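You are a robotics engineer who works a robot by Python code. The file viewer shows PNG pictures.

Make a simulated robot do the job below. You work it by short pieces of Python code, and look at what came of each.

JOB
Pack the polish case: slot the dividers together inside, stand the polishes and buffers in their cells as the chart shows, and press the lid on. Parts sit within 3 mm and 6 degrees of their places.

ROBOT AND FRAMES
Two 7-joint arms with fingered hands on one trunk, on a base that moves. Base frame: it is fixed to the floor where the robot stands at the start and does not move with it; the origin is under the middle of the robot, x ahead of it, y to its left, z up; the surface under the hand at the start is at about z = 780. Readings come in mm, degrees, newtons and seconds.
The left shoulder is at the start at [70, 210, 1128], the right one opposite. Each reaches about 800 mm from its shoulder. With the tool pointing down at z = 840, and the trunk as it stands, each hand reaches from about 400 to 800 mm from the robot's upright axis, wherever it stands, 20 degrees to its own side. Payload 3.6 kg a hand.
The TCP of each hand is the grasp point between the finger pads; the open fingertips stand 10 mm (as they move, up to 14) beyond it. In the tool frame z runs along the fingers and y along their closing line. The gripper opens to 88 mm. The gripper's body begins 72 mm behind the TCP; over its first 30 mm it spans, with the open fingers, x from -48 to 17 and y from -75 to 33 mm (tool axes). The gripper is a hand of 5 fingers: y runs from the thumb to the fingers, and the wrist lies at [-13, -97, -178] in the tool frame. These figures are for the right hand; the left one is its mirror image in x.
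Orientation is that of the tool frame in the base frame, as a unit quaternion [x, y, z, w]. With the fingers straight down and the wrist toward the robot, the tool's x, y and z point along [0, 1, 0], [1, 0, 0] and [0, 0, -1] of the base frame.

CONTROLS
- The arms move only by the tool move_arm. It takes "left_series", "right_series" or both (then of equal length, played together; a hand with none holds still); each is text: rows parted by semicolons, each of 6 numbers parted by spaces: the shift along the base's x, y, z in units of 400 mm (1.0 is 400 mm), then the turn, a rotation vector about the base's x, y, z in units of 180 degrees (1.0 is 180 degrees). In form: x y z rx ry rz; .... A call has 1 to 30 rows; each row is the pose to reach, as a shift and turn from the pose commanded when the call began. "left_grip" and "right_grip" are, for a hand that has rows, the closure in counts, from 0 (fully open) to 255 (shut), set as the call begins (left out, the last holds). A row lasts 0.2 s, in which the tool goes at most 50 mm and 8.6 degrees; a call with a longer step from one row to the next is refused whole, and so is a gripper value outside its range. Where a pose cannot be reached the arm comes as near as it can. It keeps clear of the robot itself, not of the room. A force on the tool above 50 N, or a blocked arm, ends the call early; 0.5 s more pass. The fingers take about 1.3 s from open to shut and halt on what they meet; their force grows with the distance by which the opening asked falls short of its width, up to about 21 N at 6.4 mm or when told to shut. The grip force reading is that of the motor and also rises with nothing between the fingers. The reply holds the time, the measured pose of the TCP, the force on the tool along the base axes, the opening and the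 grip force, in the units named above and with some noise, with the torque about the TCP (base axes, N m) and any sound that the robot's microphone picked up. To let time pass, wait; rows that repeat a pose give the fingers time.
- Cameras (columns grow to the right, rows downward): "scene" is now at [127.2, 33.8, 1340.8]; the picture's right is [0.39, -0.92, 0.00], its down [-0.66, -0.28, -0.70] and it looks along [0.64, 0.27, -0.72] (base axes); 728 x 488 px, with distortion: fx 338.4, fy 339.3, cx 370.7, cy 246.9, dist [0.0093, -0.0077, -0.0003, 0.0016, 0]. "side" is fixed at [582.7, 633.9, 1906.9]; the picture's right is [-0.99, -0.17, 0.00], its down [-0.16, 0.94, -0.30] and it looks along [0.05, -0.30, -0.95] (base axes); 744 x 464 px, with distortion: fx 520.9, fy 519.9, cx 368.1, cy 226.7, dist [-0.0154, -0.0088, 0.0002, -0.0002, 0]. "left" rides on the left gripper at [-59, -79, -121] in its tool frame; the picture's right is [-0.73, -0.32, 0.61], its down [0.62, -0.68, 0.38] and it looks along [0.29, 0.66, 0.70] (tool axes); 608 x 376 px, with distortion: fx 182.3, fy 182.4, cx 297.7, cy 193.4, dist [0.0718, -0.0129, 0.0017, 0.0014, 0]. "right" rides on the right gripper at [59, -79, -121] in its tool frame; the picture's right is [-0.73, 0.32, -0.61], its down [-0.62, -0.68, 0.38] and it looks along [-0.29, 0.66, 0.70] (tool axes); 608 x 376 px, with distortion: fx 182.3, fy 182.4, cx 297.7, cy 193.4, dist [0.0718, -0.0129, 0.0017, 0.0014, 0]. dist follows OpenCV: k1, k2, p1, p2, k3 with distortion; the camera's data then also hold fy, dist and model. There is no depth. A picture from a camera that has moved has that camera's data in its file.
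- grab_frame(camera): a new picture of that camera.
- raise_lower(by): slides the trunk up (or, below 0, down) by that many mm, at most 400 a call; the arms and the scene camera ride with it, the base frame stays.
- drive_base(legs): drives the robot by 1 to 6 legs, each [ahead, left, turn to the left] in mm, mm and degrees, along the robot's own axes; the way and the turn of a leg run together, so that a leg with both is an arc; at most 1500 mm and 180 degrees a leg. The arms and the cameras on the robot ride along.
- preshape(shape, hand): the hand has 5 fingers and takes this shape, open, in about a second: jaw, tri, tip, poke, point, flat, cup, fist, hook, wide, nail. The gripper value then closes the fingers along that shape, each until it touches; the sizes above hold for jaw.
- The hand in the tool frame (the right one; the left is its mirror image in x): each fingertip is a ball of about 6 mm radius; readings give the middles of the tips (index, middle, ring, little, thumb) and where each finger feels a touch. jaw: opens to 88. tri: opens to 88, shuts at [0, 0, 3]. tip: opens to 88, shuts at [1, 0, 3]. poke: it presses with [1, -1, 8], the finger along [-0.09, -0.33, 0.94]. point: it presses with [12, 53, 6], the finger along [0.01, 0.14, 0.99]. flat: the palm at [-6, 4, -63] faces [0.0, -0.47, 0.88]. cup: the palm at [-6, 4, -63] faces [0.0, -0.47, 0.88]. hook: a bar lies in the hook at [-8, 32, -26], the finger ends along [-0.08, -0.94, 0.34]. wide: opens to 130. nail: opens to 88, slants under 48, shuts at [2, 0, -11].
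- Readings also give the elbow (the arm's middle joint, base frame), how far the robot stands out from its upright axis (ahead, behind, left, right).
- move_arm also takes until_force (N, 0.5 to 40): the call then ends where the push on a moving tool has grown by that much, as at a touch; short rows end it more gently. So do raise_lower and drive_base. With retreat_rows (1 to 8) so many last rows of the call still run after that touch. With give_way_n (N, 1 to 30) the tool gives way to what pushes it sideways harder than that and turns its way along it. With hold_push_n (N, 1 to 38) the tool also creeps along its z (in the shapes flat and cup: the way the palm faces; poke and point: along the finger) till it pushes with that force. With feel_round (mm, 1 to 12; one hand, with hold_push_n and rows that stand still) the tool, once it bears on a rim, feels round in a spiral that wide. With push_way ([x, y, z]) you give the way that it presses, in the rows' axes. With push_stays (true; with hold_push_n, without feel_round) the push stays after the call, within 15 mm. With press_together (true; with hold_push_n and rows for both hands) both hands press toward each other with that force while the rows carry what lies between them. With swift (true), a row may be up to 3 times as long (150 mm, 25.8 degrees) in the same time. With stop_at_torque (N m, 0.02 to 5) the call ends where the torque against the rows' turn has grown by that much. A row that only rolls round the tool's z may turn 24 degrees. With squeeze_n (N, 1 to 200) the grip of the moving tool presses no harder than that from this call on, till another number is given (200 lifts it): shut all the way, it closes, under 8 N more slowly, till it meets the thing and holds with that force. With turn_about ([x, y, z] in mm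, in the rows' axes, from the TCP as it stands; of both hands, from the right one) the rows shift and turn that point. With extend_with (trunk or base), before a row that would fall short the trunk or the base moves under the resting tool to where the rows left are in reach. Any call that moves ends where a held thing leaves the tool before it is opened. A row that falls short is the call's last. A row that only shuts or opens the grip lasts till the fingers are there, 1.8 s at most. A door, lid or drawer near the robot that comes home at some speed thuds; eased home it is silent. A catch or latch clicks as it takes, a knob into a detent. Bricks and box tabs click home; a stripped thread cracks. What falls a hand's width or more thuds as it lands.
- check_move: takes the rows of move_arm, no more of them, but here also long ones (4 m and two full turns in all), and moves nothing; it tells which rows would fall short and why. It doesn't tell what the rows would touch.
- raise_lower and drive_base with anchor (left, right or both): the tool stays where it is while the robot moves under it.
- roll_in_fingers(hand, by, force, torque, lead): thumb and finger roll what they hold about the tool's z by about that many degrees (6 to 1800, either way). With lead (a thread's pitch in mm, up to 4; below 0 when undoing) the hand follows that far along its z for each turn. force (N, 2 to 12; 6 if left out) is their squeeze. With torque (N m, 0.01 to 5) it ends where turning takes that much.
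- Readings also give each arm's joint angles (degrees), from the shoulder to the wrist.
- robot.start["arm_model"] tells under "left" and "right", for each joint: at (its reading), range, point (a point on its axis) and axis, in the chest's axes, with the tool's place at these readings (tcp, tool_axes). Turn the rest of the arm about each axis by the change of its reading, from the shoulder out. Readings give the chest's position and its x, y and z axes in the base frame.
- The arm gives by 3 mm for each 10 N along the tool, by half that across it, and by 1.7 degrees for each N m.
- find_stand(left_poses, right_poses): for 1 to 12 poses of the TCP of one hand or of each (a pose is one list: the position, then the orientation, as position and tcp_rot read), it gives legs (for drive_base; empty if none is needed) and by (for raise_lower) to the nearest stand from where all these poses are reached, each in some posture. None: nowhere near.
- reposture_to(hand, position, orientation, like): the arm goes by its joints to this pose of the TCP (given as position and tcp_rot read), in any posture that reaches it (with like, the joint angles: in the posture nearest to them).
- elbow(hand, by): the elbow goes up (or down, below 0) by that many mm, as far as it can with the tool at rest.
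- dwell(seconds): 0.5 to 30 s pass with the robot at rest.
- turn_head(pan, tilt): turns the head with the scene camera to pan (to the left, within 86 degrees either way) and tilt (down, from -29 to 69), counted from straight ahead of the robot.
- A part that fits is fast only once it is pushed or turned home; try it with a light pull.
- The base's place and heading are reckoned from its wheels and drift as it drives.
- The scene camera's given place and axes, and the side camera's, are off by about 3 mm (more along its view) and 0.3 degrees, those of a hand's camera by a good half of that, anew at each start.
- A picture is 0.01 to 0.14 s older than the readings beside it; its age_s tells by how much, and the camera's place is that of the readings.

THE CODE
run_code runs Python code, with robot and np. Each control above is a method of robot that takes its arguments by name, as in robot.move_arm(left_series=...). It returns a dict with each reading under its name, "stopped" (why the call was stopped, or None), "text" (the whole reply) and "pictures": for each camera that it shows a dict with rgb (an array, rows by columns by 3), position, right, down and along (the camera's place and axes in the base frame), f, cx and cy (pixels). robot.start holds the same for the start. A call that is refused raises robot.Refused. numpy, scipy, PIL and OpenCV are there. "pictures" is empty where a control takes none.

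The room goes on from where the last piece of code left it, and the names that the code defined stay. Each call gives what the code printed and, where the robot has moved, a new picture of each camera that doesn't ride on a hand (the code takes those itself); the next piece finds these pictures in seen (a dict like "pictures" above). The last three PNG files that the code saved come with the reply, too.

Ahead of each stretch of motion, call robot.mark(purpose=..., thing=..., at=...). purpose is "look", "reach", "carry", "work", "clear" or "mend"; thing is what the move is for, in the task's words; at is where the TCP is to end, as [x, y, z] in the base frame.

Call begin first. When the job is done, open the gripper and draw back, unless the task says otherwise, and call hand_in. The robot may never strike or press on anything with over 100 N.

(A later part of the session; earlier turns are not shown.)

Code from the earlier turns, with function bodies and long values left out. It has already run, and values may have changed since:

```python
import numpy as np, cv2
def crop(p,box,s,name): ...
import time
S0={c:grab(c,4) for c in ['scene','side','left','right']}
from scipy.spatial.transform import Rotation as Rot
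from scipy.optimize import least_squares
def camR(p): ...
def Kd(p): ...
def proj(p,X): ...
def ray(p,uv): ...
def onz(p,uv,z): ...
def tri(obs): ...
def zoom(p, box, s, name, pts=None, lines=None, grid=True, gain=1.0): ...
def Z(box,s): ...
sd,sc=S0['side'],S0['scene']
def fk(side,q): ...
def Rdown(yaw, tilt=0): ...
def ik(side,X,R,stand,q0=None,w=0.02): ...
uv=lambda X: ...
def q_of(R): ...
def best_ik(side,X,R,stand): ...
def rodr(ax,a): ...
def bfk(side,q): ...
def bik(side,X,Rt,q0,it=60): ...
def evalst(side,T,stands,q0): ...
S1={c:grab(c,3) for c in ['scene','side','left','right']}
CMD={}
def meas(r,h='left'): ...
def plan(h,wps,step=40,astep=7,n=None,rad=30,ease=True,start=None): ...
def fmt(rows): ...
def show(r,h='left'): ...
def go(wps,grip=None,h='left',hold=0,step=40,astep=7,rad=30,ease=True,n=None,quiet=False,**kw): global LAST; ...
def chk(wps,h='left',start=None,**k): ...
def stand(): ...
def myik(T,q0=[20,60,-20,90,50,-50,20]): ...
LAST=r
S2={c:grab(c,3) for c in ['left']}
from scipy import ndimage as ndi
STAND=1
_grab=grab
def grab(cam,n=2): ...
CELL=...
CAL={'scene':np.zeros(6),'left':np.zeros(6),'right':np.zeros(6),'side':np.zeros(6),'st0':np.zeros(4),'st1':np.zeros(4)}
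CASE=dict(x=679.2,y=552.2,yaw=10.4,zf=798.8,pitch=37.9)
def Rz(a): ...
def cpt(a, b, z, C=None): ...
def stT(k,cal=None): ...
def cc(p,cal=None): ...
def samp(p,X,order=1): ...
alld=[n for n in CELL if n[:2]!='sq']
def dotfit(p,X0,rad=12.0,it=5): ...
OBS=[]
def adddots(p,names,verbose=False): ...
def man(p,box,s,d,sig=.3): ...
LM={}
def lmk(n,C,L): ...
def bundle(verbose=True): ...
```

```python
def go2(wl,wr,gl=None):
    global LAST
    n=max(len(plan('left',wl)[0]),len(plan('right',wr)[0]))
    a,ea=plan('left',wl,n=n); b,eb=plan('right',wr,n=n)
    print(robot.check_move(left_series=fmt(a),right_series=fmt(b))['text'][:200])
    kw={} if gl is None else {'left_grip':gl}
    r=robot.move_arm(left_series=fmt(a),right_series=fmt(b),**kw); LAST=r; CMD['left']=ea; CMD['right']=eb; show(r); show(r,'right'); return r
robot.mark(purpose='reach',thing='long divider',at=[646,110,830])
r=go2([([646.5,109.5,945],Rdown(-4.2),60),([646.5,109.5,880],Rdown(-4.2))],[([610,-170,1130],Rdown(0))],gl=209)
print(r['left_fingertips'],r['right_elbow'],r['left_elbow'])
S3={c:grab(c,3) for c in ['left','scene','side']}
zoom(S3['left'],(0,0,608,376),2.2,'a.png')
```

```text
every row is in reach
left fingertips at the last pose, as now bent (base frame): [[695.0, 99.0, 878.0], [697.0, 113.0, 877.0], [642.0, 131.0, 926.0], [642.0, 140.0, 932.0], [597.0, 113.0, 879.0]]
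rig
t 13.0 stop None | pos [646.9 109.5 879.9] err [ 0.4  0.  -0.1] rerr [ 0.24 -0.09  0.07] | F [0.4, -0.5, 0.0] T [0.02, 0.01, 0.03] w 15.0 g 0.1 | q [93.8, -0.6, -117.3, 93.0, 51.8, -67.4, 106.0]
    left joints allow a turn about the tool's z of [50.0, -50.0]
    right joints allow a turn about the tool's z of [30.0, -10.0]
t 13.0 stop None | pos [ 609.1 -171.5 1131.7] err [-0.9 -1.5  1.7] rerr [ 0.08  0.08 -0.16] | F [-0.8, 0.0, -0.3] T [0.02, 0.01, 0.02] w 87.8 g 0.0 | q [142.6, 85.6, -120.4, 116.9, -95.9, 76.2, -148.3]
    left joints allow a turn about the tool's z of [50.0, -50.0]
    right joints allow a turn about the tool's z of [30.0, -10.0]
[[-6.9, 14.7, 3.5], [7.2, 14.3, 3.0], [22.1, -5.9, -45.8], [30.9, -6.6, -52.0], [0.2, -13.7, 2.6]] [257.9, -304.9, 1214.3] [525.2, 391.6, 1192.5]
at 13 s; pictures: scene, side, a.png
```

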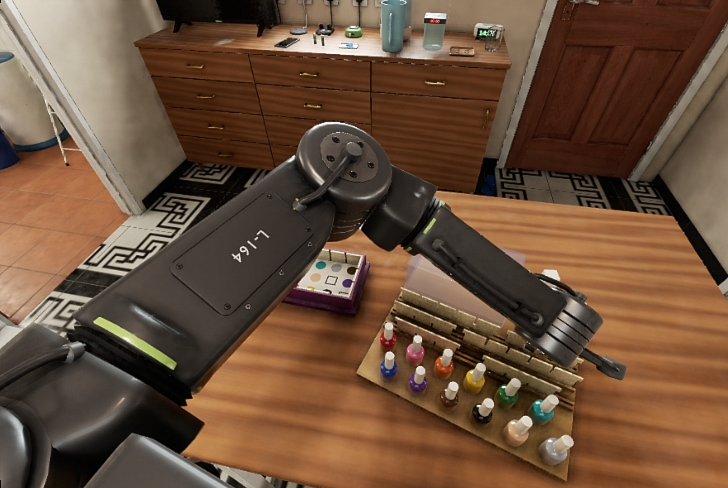

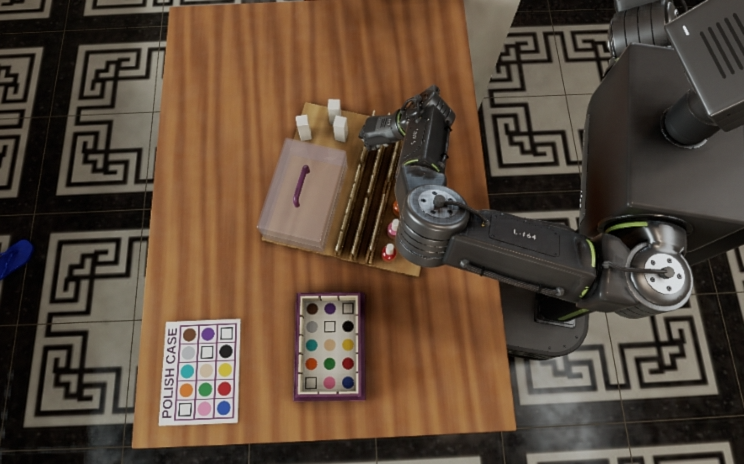

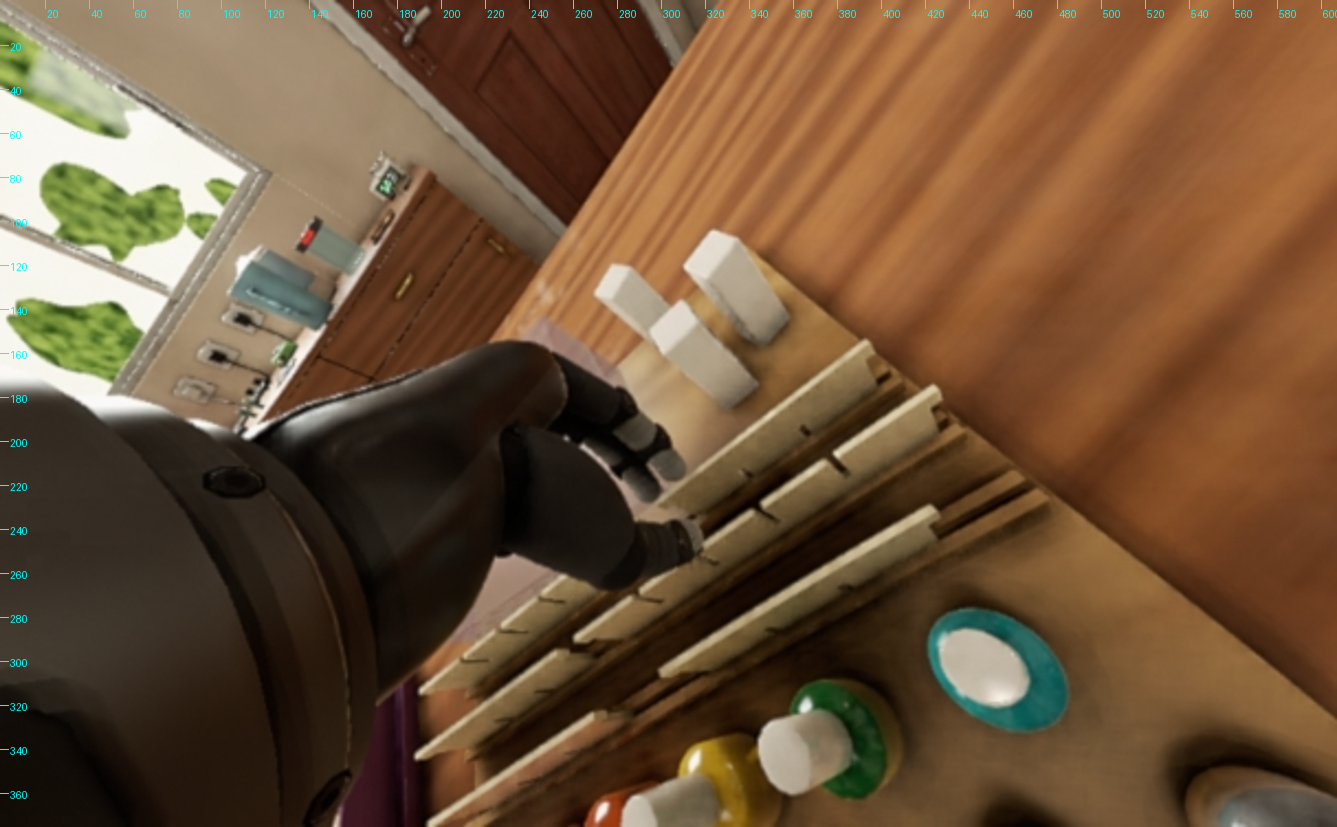

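```python
L3=S3['left']
zoom(L3,(320,145,480,265),8,'a.png',gain=1.3)
zoom(L3,(180,230,350,376),7,'b.png',gain=1.3)
zoom(L3,(260,95,370,195),10,'c.png')
```

```text
at 13 s; pictures: a.png, b.png, c.png
```

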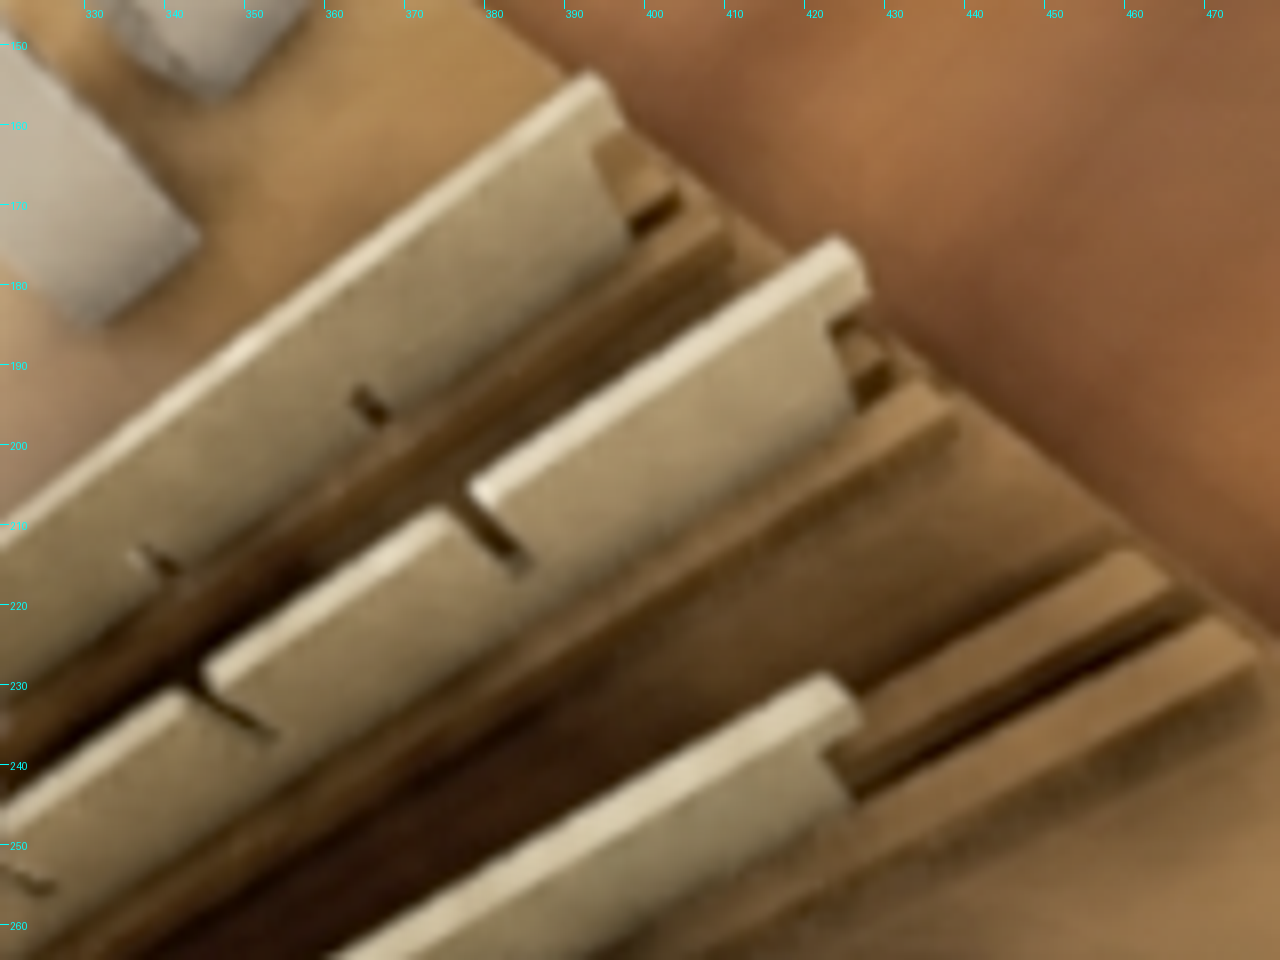

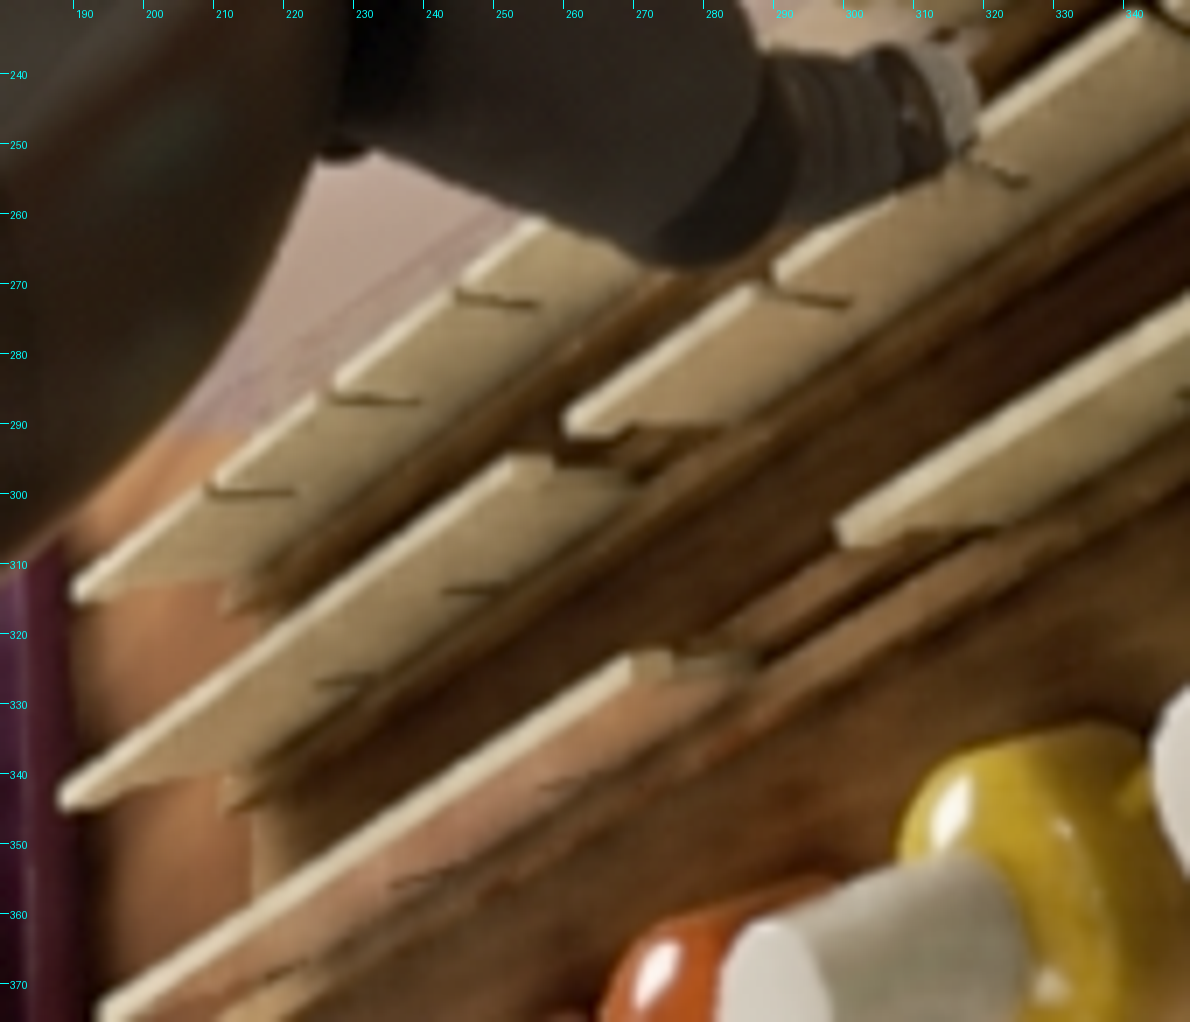

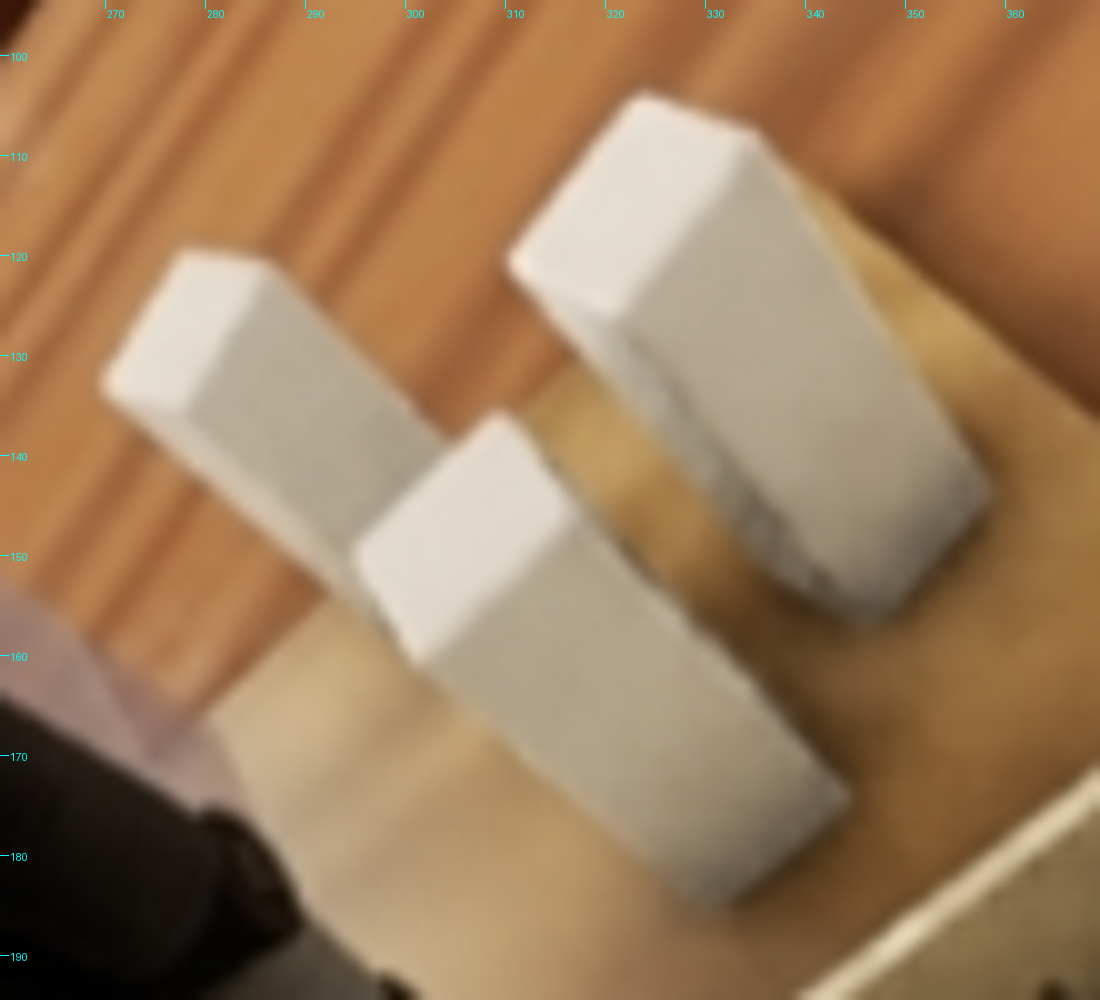

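```python
man(L3,(320,145),8,{'D3S_r':(597,78),'D2L_r':(846,244),'D1b_r':(835,681),'D2L_s1':(462,503),'D2L_s2':(196,684)},.4)
man(L3,(180,230),7,{'D2L_l':(566,423),'D2S_r':(518,461),'D2S_l':(61,803),'D3L_l':(75,597),'D1b_l':(839,531),'D1a_r':(634,663),'D3L_s2':(455,290),'D3L_s3':(326,394),'D3L_s4':(208,488),'D2L_s4':(766,283)},.4)
man(S2['left'],(430,70),7,{'D3L_l':(119,686),'D2S_l':(296,821),'D1a_l':(650,938),'D3L_s4':(425,526),'D3L_s3':(726,365),'D3L_s2':(1076,182)},.4)
man(S1['scene'],(370,270),6,{'D3L_l':(194,106),'D3L_r':(793,350),'D3S_l':(832,369),'D3S_r':(1289,548),'D2S_l':(156,186),'D2S_r':(528,342),'D2L_l':(569,358),'D2L_r':(1290,657),'D1a_l':(160,287),'D1a_r':(552,457),'D1b_l':(691,515),'D1b_r':(1159,719),'D3L_s4':(313,156),'D3L_s3':(422,199),'D3L_s2':(534,244),'D2L_s4':(715,418),'D2L_s2':(977,528),'D2L_s1':(1118,585)},.35)
man(sc,(310,185),7,{'D3L_l':(222,97),'D3L_r':(770,277),'D3S_l':(816,294),'D3S_r':(1223,428),'D2S_l':(172,158),'D2S_r':(518,276),'D2L_l':(556,288),'D2L_r':(1200,510),'D1a_l':(163,233),'D1a_r':(520,360),'D1b_l':(645,407),'D1b_r':(1064,552)},.35)
man(sd,(325,100),7,{'D3L_r':(240,452),'D3S_r':(345,72),'D2S_r':(292,683),'D2L_r':(451,90),'D1a_r':(414,658),'D1b_r':(531,187)},.4)
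man(L3,(260,95),10,{'A_FR':(183,248),'A_NR':(269,260),'A_NL':(185,412),'A_FL':(100,385),'B_FR':(641,90),'B_NR':(756,131),'B_NL':(614,320),'B_FL':(506,262),'C_FR':(502,408),'C_NR':(577,513),'C_NL':(417,664),'C_FL':(353,557)},.35)
man(sd,(250,90),7,{'A_FR':(320,185),'A_NR':(399,174),'A_NL':(408,242),'A_FL':(329,252),'B_FR':(548,65),'B_NR':(629,65),'B_NL':(631,130),'B_FL':(548,130),'C_FR':(601,178),'C_NR':(680,192),'C_NL':(664,259),'C_FL':(585,244)},.35)
man(sc,(340,140),7,{'A_FL':(863,302),'A_FR':(944,302),'A_NR':(953,347),'A_NL':(870,347),'B_FL':(995,441),'B_FR':(1078,454),'B_NR':(1076,509),'B_NL':(985,494),'C_FL':(861,448),'C_FR':(938,467),'C_NR':(914,513),'C_NL':(835,492)},.35)
man(L3,(0,0),2.2,{'teal':(983,668),'green':(786,757)},.7)
man(sd,(250,90),7,{'lid_FR':(252,335),'lid_NR':(668,428),'lid_FL':(50,961),'hL':(329,803),'hR':(399,565)},.5)
man(sc,(340,140),7,{'lid_FR':(770,228),'lid_NR':(630,440),'lid_FL':(231,77),'lid_NL':(53,260),'hL':(307,213),'hR':(521,270)},.5)
man(S2['left'],(0,0),2.2,{'lid_FL':(818,203),'lid_NL':(938,298),'hL':(976,158)},.7)
bundle()
for k in sorted(LM): print(k,LM[k].round(1))
def divinfo(n):
    a,b=LM[n+'_l'],LM[n+'_r']; d=a-b; return (a+b)/2,np.degrees(np.arctan2(-d[0],d[1])),np.linalg.norm(d)
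for n in('D2L','D3L','D3S','D2S','D1a','D1b'): print(n,*divinfo(n))
```

```text
side [ 583.  634. 1907.] 56 rms 0.18 mean [-0.02  0.  ] worst B_NL 0.64
scene [ 127.   34. 1341.] 46 rms 0.25 mean [ 0.02 -0.04] worst B_NR 0.91
scene [ 279.  244. 1398.] 34 rms 0.18 mean [-0.02  0.02] worst D2L_r 0.57
left [ 458.  545. 1241.] 8 rms 0.06 mean [ 0.03 -0.03] worst dot_orange 0.1
left [ 575.  438. 1106.] 24 rms 0.29 mean [ 0.01 -0.07] worst w_-1_-0.5 0.88
scene [ 280.  244. 1402.] 10 rms 0.34 mean [ 0.08 -0.09] worst e_1_0.5 1.05
left [ 565.   56. 1001.] 29 rms 0.15 mean [0.02 0.  ] worst B_NR 0.33
{'scene': [2.05, -1.97, 5.15, 0.21, 0.08, 0.34], 'left': [-0.32, -1.15, 0.85, -0.08, -0.24, 0.34], 'right': [0.0, -0.0, 0.0, -0.0, 0.0, -0.0], 'side': [1.71, -5.57, 4.9, 0.06, 0.14, -0.18], 'st0': [1.7, -2.83, -0.04, -0.12], 'st1': [-0.0, 0.0, 0.0, 0.0]}
{'x': 681.28, 'y': 547.26, 'yaw': 10.34, 'zf': 794.87, 'pitch': 37.99, 'zt': 829.31, 'ha': 57.78, 'hb': 95.31}
A_FL [837.9  93.3 865. ]
A_FR [846.1  69.6 865.7]
A_NL [814.1  85.  864.4]
A_NR [821.8  61.3 866.3]
B_FL [777.2  39.2 866. ]
B_FR [782.2  13.9 865.1]
B_NL [750.2  36.4 867.2]
B_NR [756.   11.  866.6]
C_FL [757.7  77.3 865.5]
C_FR [757.4  52.3 865.1]
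C_NL [731.9  78.9 866.9]
C_NR [731.   54.4 866.7]
D1a_l [630.4 337.7 834.3]
D1a_r [622.  209.5 834.7]
D1b_l [618.7 168.1 836. ]
D1b_r [609.7  41.2 836.8]
D2L_l [657.1 211.8 835.2]
D2L_r [642.2   8.8 836.2]
D2L_s1 [643.8  53.8 839.5]
D2L_s2 [648.5  90.9 835.8]
D2L_s4 [653.7 166.7 835. ]
D2S_l [666.2 352.2 834.8]
D2S_r [658.1 224.7 834.3]
D3L_l [701.4 351.6 834.9]
D3L_r [686.7 149.7 836.6]
D3L_s2 [692.4 231.  835.8]
D3L_s3 [695.3 269.  835.7]
D3L_s4 [698.1 306.7 835.1]
D3S_l [686.  136.1 835. ]
D3S_r [676.9   8.5 836.5]
beige [522.6  96.2 867.5]
black [526.6 150.8 866.7]
blue [538.4 314.5 866.3]
brown [530.3 205.2 866.8]
gray [519.5  41.9 867. ]
green [573.8 117.6 867.4]
hL [796.4 281.1 877.6]
hR [791.1 201.7 877.5]
lid_FL [868.6 342.3 874.7]
lid_FR [853.  131.4 875. ]
lid_NL [732.5 349.7 876.4]
lid_NR [718.3 142.4 877.2]
orange [581.7 226.8 866.8]
pink [585.8 281.1 866.3]
purple [534.1 259.8 866.6]
red [589.7 335.8 866.9]
teal [569.6  63.2 867.7]
yellow [577.5 172.3 867.8]
D2L [649.64 110.28 835.7 ] -4.200234470225988 203.55527128923853
D3L [694.03 250.65 835.77] -4.174012687292708 202.4550407216591
D3S [681.44  72.29 835.74] -4.07435908973917 127.91107403330629
D2S [662.17 288.45 834.57] -3.6616829561902398 127.73651369609675
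D1a [626.22 273.59 834.52] -3.733332290948314 128.42192340374993
D1b [614.19 104.65 836.38] -4.047330351640021 127.29184689677093
at 13 s; pictures: none, as the robot has not moved
```

```python
from scipy.sparse import lil_matrix
def cc(p,cal=None,pv=None):
    cal=cal or CAL; e=cal[p['cam']]; R=camR(p); q=dict(p)
    pos=p['position']+R.T@e[:3]; R=Rot.from_rotvec(np.radians(e[3:])).as_matrix()@R
    if pv is not None:
        Rv=Rot.from_rotvec(np.radians(pv[3:])).as_matrix(); pos=pos+pv[:3]; R=R@Rv.T
    if p['cam']!='side':
        Rs,ts=stT(p['stand'],cal); pos=Rs@pos+ts; R=R@Rs.T
    q['position']=pos; q['right'],q['down'],q['along']=R; return q
PV={}
def grp(n):
    if n in CELL: return 'cap'
    if n[0]=='D': return 'div'
    if n[:2] in('A_','B_','C_'): return 'buf'
    if n[:3]=='lid' or n in('hL','hR'): return 'lid'
def bundle(verbose=True,pvs=(.4,.06)):
    free=sorted({o[1] for o in OBS if not o[1].startswith(('dot_','w_','e_'))})
    for n in free:
        if n not in LM:
            ob=[(cc(o[0]),o[2]) for o in OBS if o[1]==n]
            LM[n]=tri(ob)[0] if len(ob)>1 else onz(ob[0][0],[ob[0][1]],867)[0]
    views={}
    for o in OBS: views.setdefault(id(o[0]),(o[0],[]))[1].append(o)
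    vk=[k for k in views if views[k][0]['cam']!='side']
    ck=list(CAL); Ck=list(CASE)
    x0=np.concatenate([CAL[k] for k in ck]+[[CASE[k] for k in Ck]]+[PV.get(k,np.zeros(6)) for k in vk]+[LM[n] for n in free])
    def un(x):
        i=0;cal={}
        for k in ck: cal[k]=x[i:i+len(CAL[k])]; i+=len(CAL[k])
        C=dict(zip(Ck,x[i:i+len(Ck)])); i+=len(Ck)
        pv={k:x[i+6*j:i+6*j+6] for j,k in enumerate(vk)}; i+=6*len(vk)
        return cal,C,pv,{n:x[i+3*j:i+3*j+3] for j,n in enumerate(free)}
    def f(x,rep=False):
        cal,C,pv,L=un(x); res=[]
        for k,(p,os) in views.items():
            e=proj(cc(p,cal,pv.get(k)),[lmk(o[1],C,L) for o in os])-np.array([o[2] for o in os])
            if rep: print(p['cam'],p['position'].round(),len(os),'rms',e.std().round(2),'worst',os[np.argmax(np.abs(e).max(1))][1],np.abs(e).max().round(2),'pv',pv.get(k))
            e=(e/np.array([o[3] for o in os])[:,None]).ravel(); res.append(e/(1+(e/2)**2)**.25)
        for k in vk: res.append(pv[k]/([pvs[0]]*3+[pvs[1]]*3))
        for k in ck:
            if k in('scene','side'): sg=[2,2,4,.25,.25,.25] if k=='scene' else [5,5,5,.3,.3,.3]
            elif k in('left','right'): sg=[1.1,1.1,2,.15,.15,.15]
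            elif k=='st%d'%STAND: sg=[.001]*4
            else: sg=[6,6,.5,.5]
            res.append(cal[k]/sg)
        for g,sg in(('cap',.15),('div',.2),('buf',.15),('lid',1.)):
            z=np.array([L[n][2] for n in free if grp(n)==g]); res.append((z-z.mean())/sg)
        return np.concatenate(res)
    s=least_squares(f,x0,max_nfev=25,x_scale='jac')
    cal,C,pv,L=un(s.x); CAL.update({k:v.copy() for k,v in cal.items()}); CASE.update(C); LM.update({k:v.copy() for k,v in L.items()}); PV.update({k:v.copy() for k,v in pv.items()})
    if verbose:
        f(s.x,True); print({k:v.round(2).tolist() for k,v in CAL.items()}); print({k:round(float(v),2) for k,v in CASE.items()}, 'cost',s.cost)
t=time.time(); bundle(); print(time.time()-t)
for n in('D2L','D3L','D3S','D2S','D1a','D1b'): print(n,*divinfo(n))
q=cc(L3)
print('local',onz(q,[Z((320,145),8)(846,244),Z((180,230),7)(566,423)],divinfo('D2L')[0][2]))
P,R=L3['tcp']; tips=np.array(LAST['left_fingertips'])
def circ(c,r,q):
    v=c-q['position']; v/=np.linalg.norm(v); a=np.cross(v,[0,0,1.]); a/=np.linalg.norm(a); b=np.cross(v,a); t=np.linspace(0,2*np.pi,17)
    return c+r*(np.cos(t)[:,None]*a+np.sin(t)[:,None]*b)
zoom(q,(270,180,340,260),12,'a.png',lines=[circ(P+R@tips[i],6,q) for i in(0,1,4)],gain=1.6)
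```

```text
side [ 583.  634. 1907.] 56 rms 0.21 worst B_NL 0.72 pv None
scene [ 127.   34. 1341.] 46 rms 0.25 worst B_NR 0.81 pv [ 0.   -0.01  0.   -0.02  0.01 -0.  ]
scene [ 279.  244. 1398.] 34 rms 0.18 worst D3L_r 0.45 pv [ 0.04 -0.02 -0.03  0.01 -0.    0.02]
left [ 458.  545. 1241.] 8 rms 0.04 worst dot_green 0.07 pv [ 0.1  -0.24  0.18 -0.04 -0.03 -0.05]
left [ 575.  438. 1106.] 24 rms 0.3 worst lid_FL 0.76 pv [ 0.19  0.32  0.09  0.03 -0.01  0.06]
scene [ 280.  244. 1402.] 10 rms 0.31 worst e_1_0.5 0.89 pv [0.01 0.   0.03 0.01 0.   0.  ]
left [ 565.   56. 1001.] 29 rms 0.2 worst A_NL 0.58 pv [-0.31 -0.03 -0.25 -0.02  0.04  0.01]
{'scene': [1.0, -0.54, 2.75, 0.1, 0.16, 0.2], 'left': [-0.18, 0.06, -0.55, 0.02, -0.04, 0.19], 'right': [0.0, -0.0, -0.0, -0.0, -0.0, 0.0], 'side': [3.5, -2.46, 3.75, -0.01, 0.14, -0.17], 'st0': [0.79, -2.57, 0.0, -0.14], 'st1': [0.0, 0.0, 0.0, 0.0]}
{'x': 679.08, 'y': 549.09, 'yaw': 10.33, 'zf': 797.19, 'pitch': 37.9, 'zt': 831.32, 'ha': 57.69, 'hb': 95.18} cost 83.77871650416918
6.972134113311768
D2L [647.79 111.61 835.47] -4.149517127361547 204.22357577539353
D3L [692.54 252.41 835.49] -4.03937959410147 203.37640265909232
D3S [679.53  73.55 835.47] -3.6932514711933093 128.4793473489594
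D2S [660.16 290.28 835.44] -3.8333111676712135 128.58689666566792
D1a [624.3  275.5  835.42] -3.9015157978801227 129.26171883751476
D1b [612.44 106.05 835.49] -3.9755706489866305 128.03177961589836
local [[641.03   9.89 835.47]
 [656.1  214.11 835.47]]
at 13 s; pictures: a.png
```

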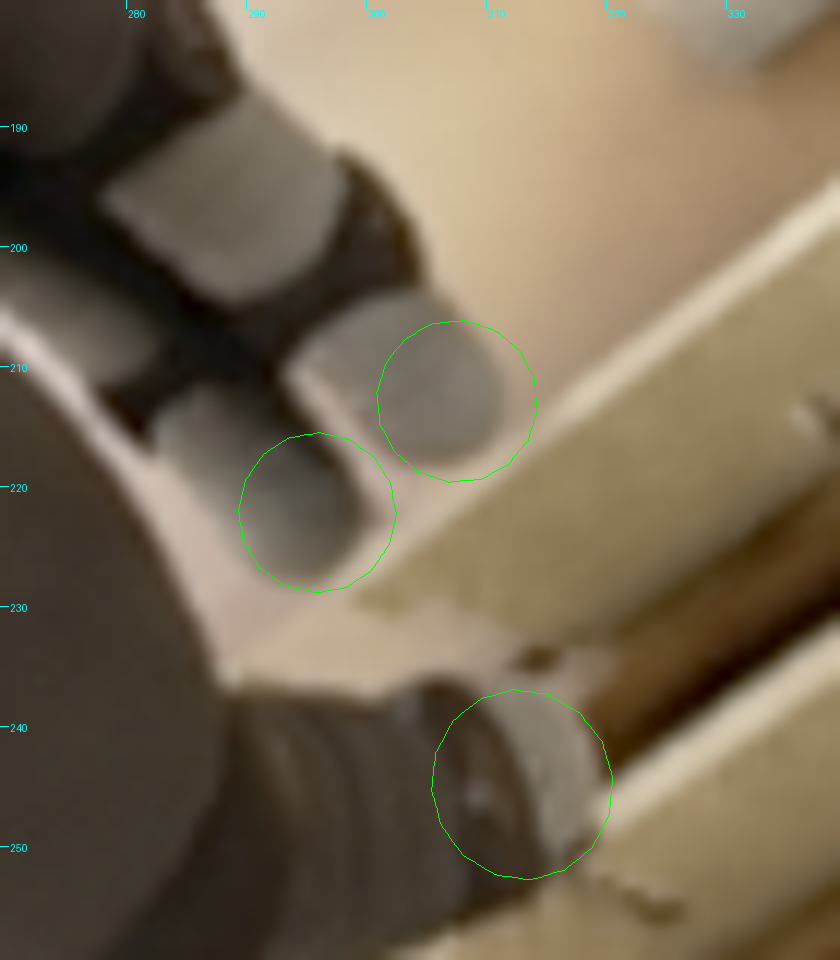

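```python
YR=-4.05
r=go([([648.0,111.8,850],Rdown(YR),15),([648.0,111.8,829.5],None)],step=20,hold=0)
G0=grab('left',2)
r=go([(CMD['left'][0],None)],grip=255,n=1); print(r['left_fingertips']); print(r['text'])
G1=grab('left',3)
zoom(cc(G0),(180,150,500,376),4,'a.png',gain=1.3)
zoom(cc(G1),(180,150,500,376),4,'b.png',gain=1.3)
```

```text
t 14.3 stop None | pos [648.4 111.2 828.8] err [ 0.4 -0.6 -0.7] rerr [ 0.24 -0.09 -0.08] | F [-0.5, 0.4, -1.2] T [-0.03, -0.02, 0.03] w 15.0 g 0.1 | q [86.2, -1.4, -119.0, 88.0, 45.2, -65.8, 106.4]
    left joints allow a turn about the tool's z of [60.0, -50.0]
t 15.5 stop None | pos [648.6 111.2 828.7] err [ 0.6 -0.6 -0.8] rerr [ 0.24 -0.09  0.08] | F [-0.2, 0.8, -0.2] T [-0.01, 0.01, -0.01] w 0.1 g 21.2 | q [86.2, -1.4, -119.0, 88.0, 45.2, -65.8, 106.5]
    left_mean force [0.02, 0.0, 0.2]
    left_touch [[-2.7, 0.8, 3.1], [7.0, 1.1, 2.1], None, None, [1.4, -2.3, 1.8]]
    right_mean force [0.05, -0.08, 0.09]
    left joints allow a turn about the tool's z of [60.0, -50.0]
[[-3.6, 4.4, 3.3], [6.6, 3.7, 1.8], [20.9, -5.8, -49.0], [30.3, -6.9, -53.4], [1.5, -5.8, 2.4]]
clock: 15.5
left_position: [648.6, 111.2, 828.7]
left_tcp_rot: [0.731, 0.682, 0.002, -0.001]
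left_ft_force: [-0.2, 0.8, -0.2]
left_mean force: [0.02, 0.0, 0.2]
left_torque: [-0.01, 0.01, -0.01]
left_gripper_width: 0.1
left_grasp_force: 21.2
left_shape: tri
left_fingertips: [[-3.6, 4.4, 3.3], [6.6, 3.7, 1.8], [20.9, -5.8, -49.0], [30.3, -6.9, -53.4], [1.5, -5.8, 2.4]]
left_touch: [[-2.7, 0.8, 3.1], [7.0, 1.1, 2.1], -, -, [1.4, -2.3, 1.8]]
left_joint angles: [86.2, -1.4, -119.0, 88.0, 45.2, -65.8, 106.5]
left_elbow: [528.9, 385.5, 1153.3]
right_position: [608.8, -171.2, 1131.6]
right_tcp_rot: [0.708, 0.706, 0.0, -0.001]
right_ft_force: [0.3, -0.3, 0.1]
right_mean force: [0.05, -0.08, 0.09]
right_torque: [0.01, -0.01, -0.01]
right_gripper_width: 87.8
right_grasp_force: 0.1
right_shape: jaw
right_fingertips: [[4.7, 49.7, 1.3], [-9.2, 49.6, 2.9], [-22.7, 50.2, -0.3], [-35.7, 47.3, -16.6], [0.0, -50.6, 0.9]]
right_joint angles: [142.6, 85.6, -120.4, 117.0, -95.9, 76.3, -148.3]
right_elbow: [260.8, -304.3, 1215.1]
left joints allow a turn about the tool's z of: [60.0, -50.0]
trunk travel left (down, up): [-724.0, 216.0]
robot x, y, heading: [153.2, 211.4, -0.1]
stands out: [538.0, 267.0, 271.0, 582.0]
chest position: [154.7, 208.2, 1185.2]
chest axes: [[1.0, -0.002, -0.0026], [0.002, 1.0, 0.0018], [0.0026, -0.0019, 1.0]]
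head pan, tilt: [23.1, 45.6]
at 15 s; pictures: scene, side, a.png, b.png
```

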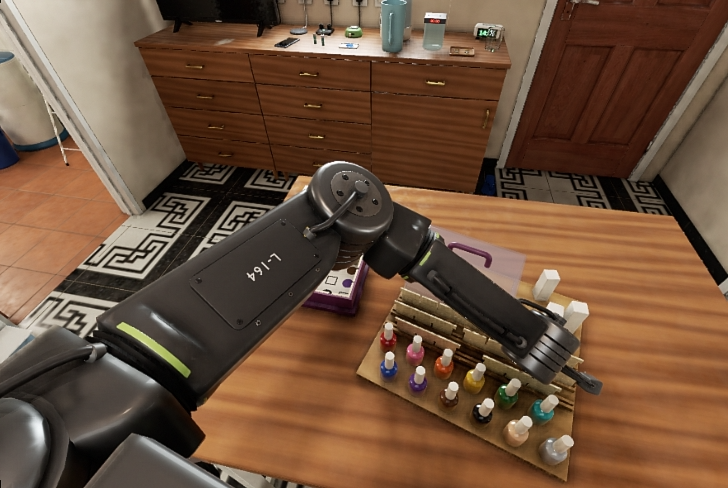

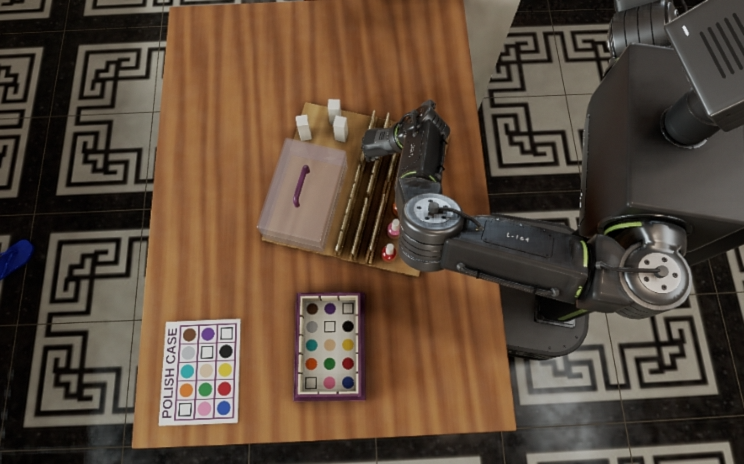

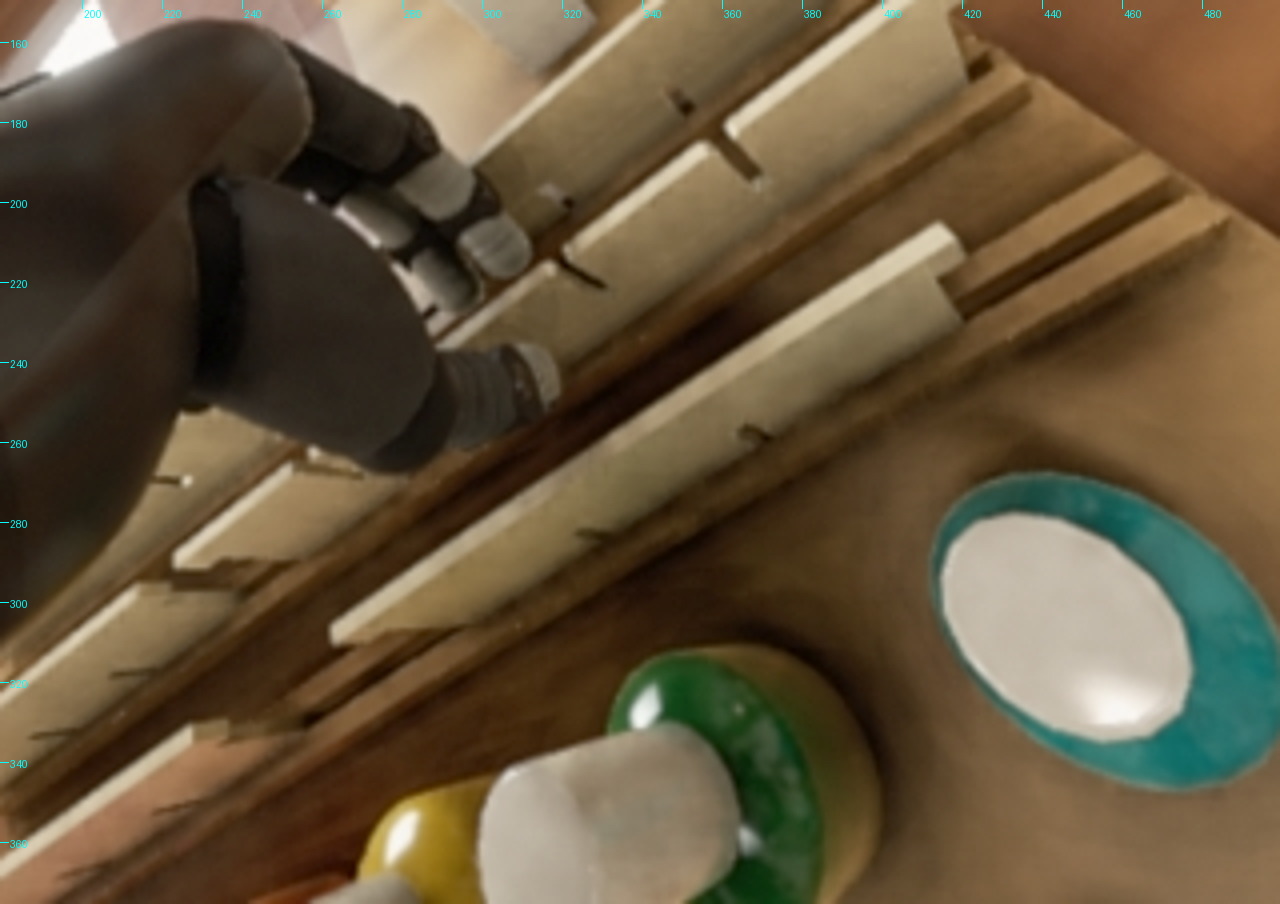

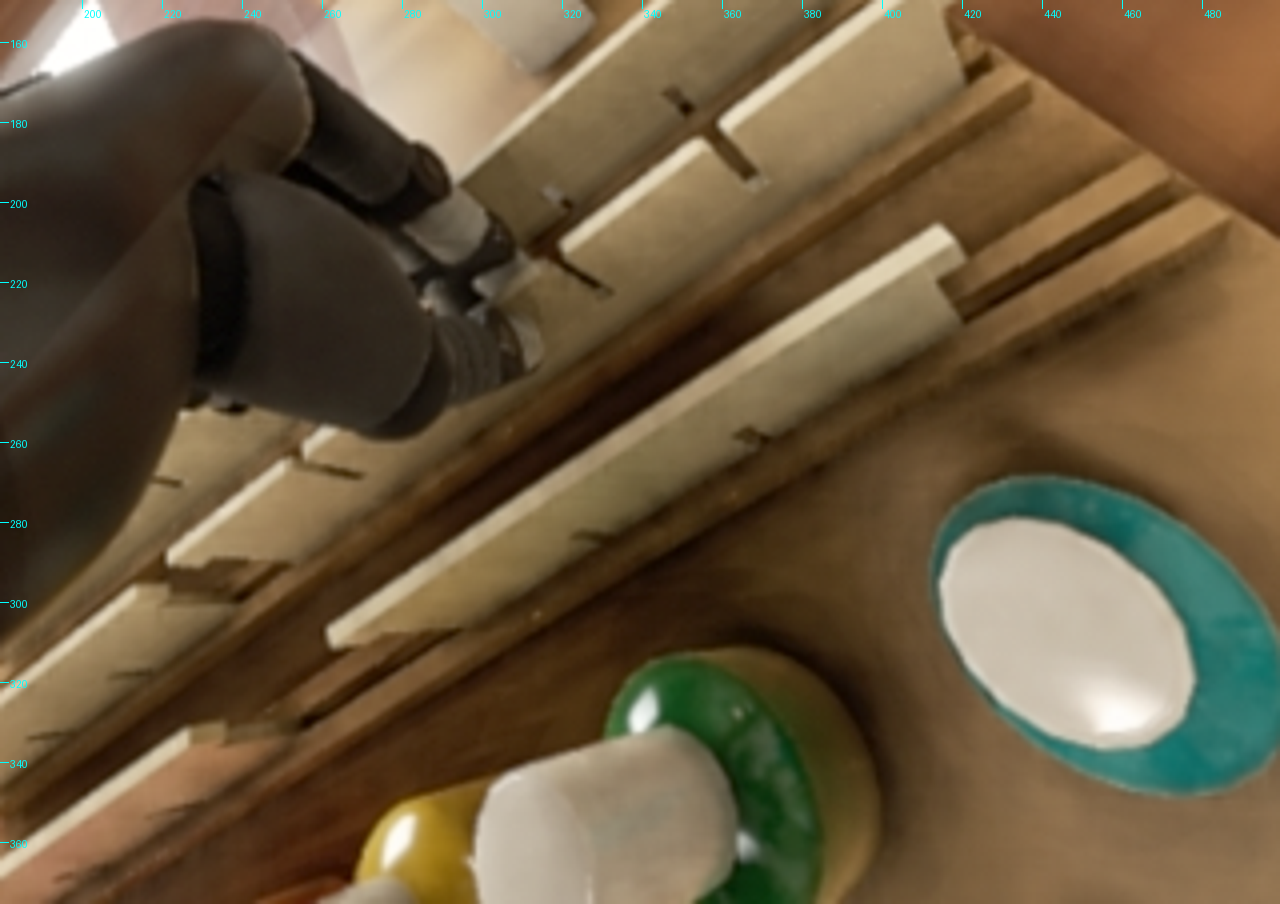

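```python
T=cpt(19,0,882); YC=CASE['yaw']
robot.mark(purpose='carry',thing='long divider',at=[float(T[0]),float(T[1]),836.])
p0=CMD['left'][0]
wp=[(p0+[0,0,85],None,35),(T+[0,0,33],Rdown(YC),30),(T,None)]
chk(wp)
r=go(wp,hold=2); print(r['left_fingertips'],r.get('left_touch'))
H={c:grab(c,3) for c in ['left','scene','side']}
zoom(cc(H['left']),(190,120,470,376),4.5,'a.png',gain=1.2)
zoom(H['scene'],(240,200,390,325),8,'b.png')
zoom(H['side'],(275,275,385,415),8,'c.png')
```

```text
16 every row is in reach
left fingertips at the last pose, as now bent (base frame): [[702.0, 550.0, 879.0], [700.0, 560.0, 880.0], [688.0, 572.0, 931.0], [686.0, 581.0, 935.0], [692.0, 552.0, 880.0]]
t 19.9 stop None | pos [697.7 552.4 881.8] err [-0.07 -0.1  -0.2 ] rerr [-0.16 -0.01  0.13] | F [0.2, 0.6, -0.2] T [0.0, -0.02, 0.01] w 0.0 g 21.4 | q [98.4, 64.7, -123.9, 103.5, 47.1, -44.6, 73.4]
    left_mean force [0.1, 0.02, -0.33]
    left_touch [[-5.8, 2.3, 3.0], [6.9, 0.8, 2.7], None, None, [-0.6, -1.0, 2.3]]
    right_mean force [0.0, 0.14, 0.44]
    left joints allow a turn about the tool's z of [20.0, -100.0]
[[-6.3, 4.0, 3.3], [7.9, 4.2, 3.1], [20.7, -4.1, -54.4], [31.3, -5.0, -59.1], [0.1, -4.6, 1.9]] [[-5.8, 2.3, 3.0], [6.9, 0.8, 2.7], None, None, [-0.6, -1.0, 2.3]]
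at 20 s; pictures: scene, side, a.png, b.png, c.png
```

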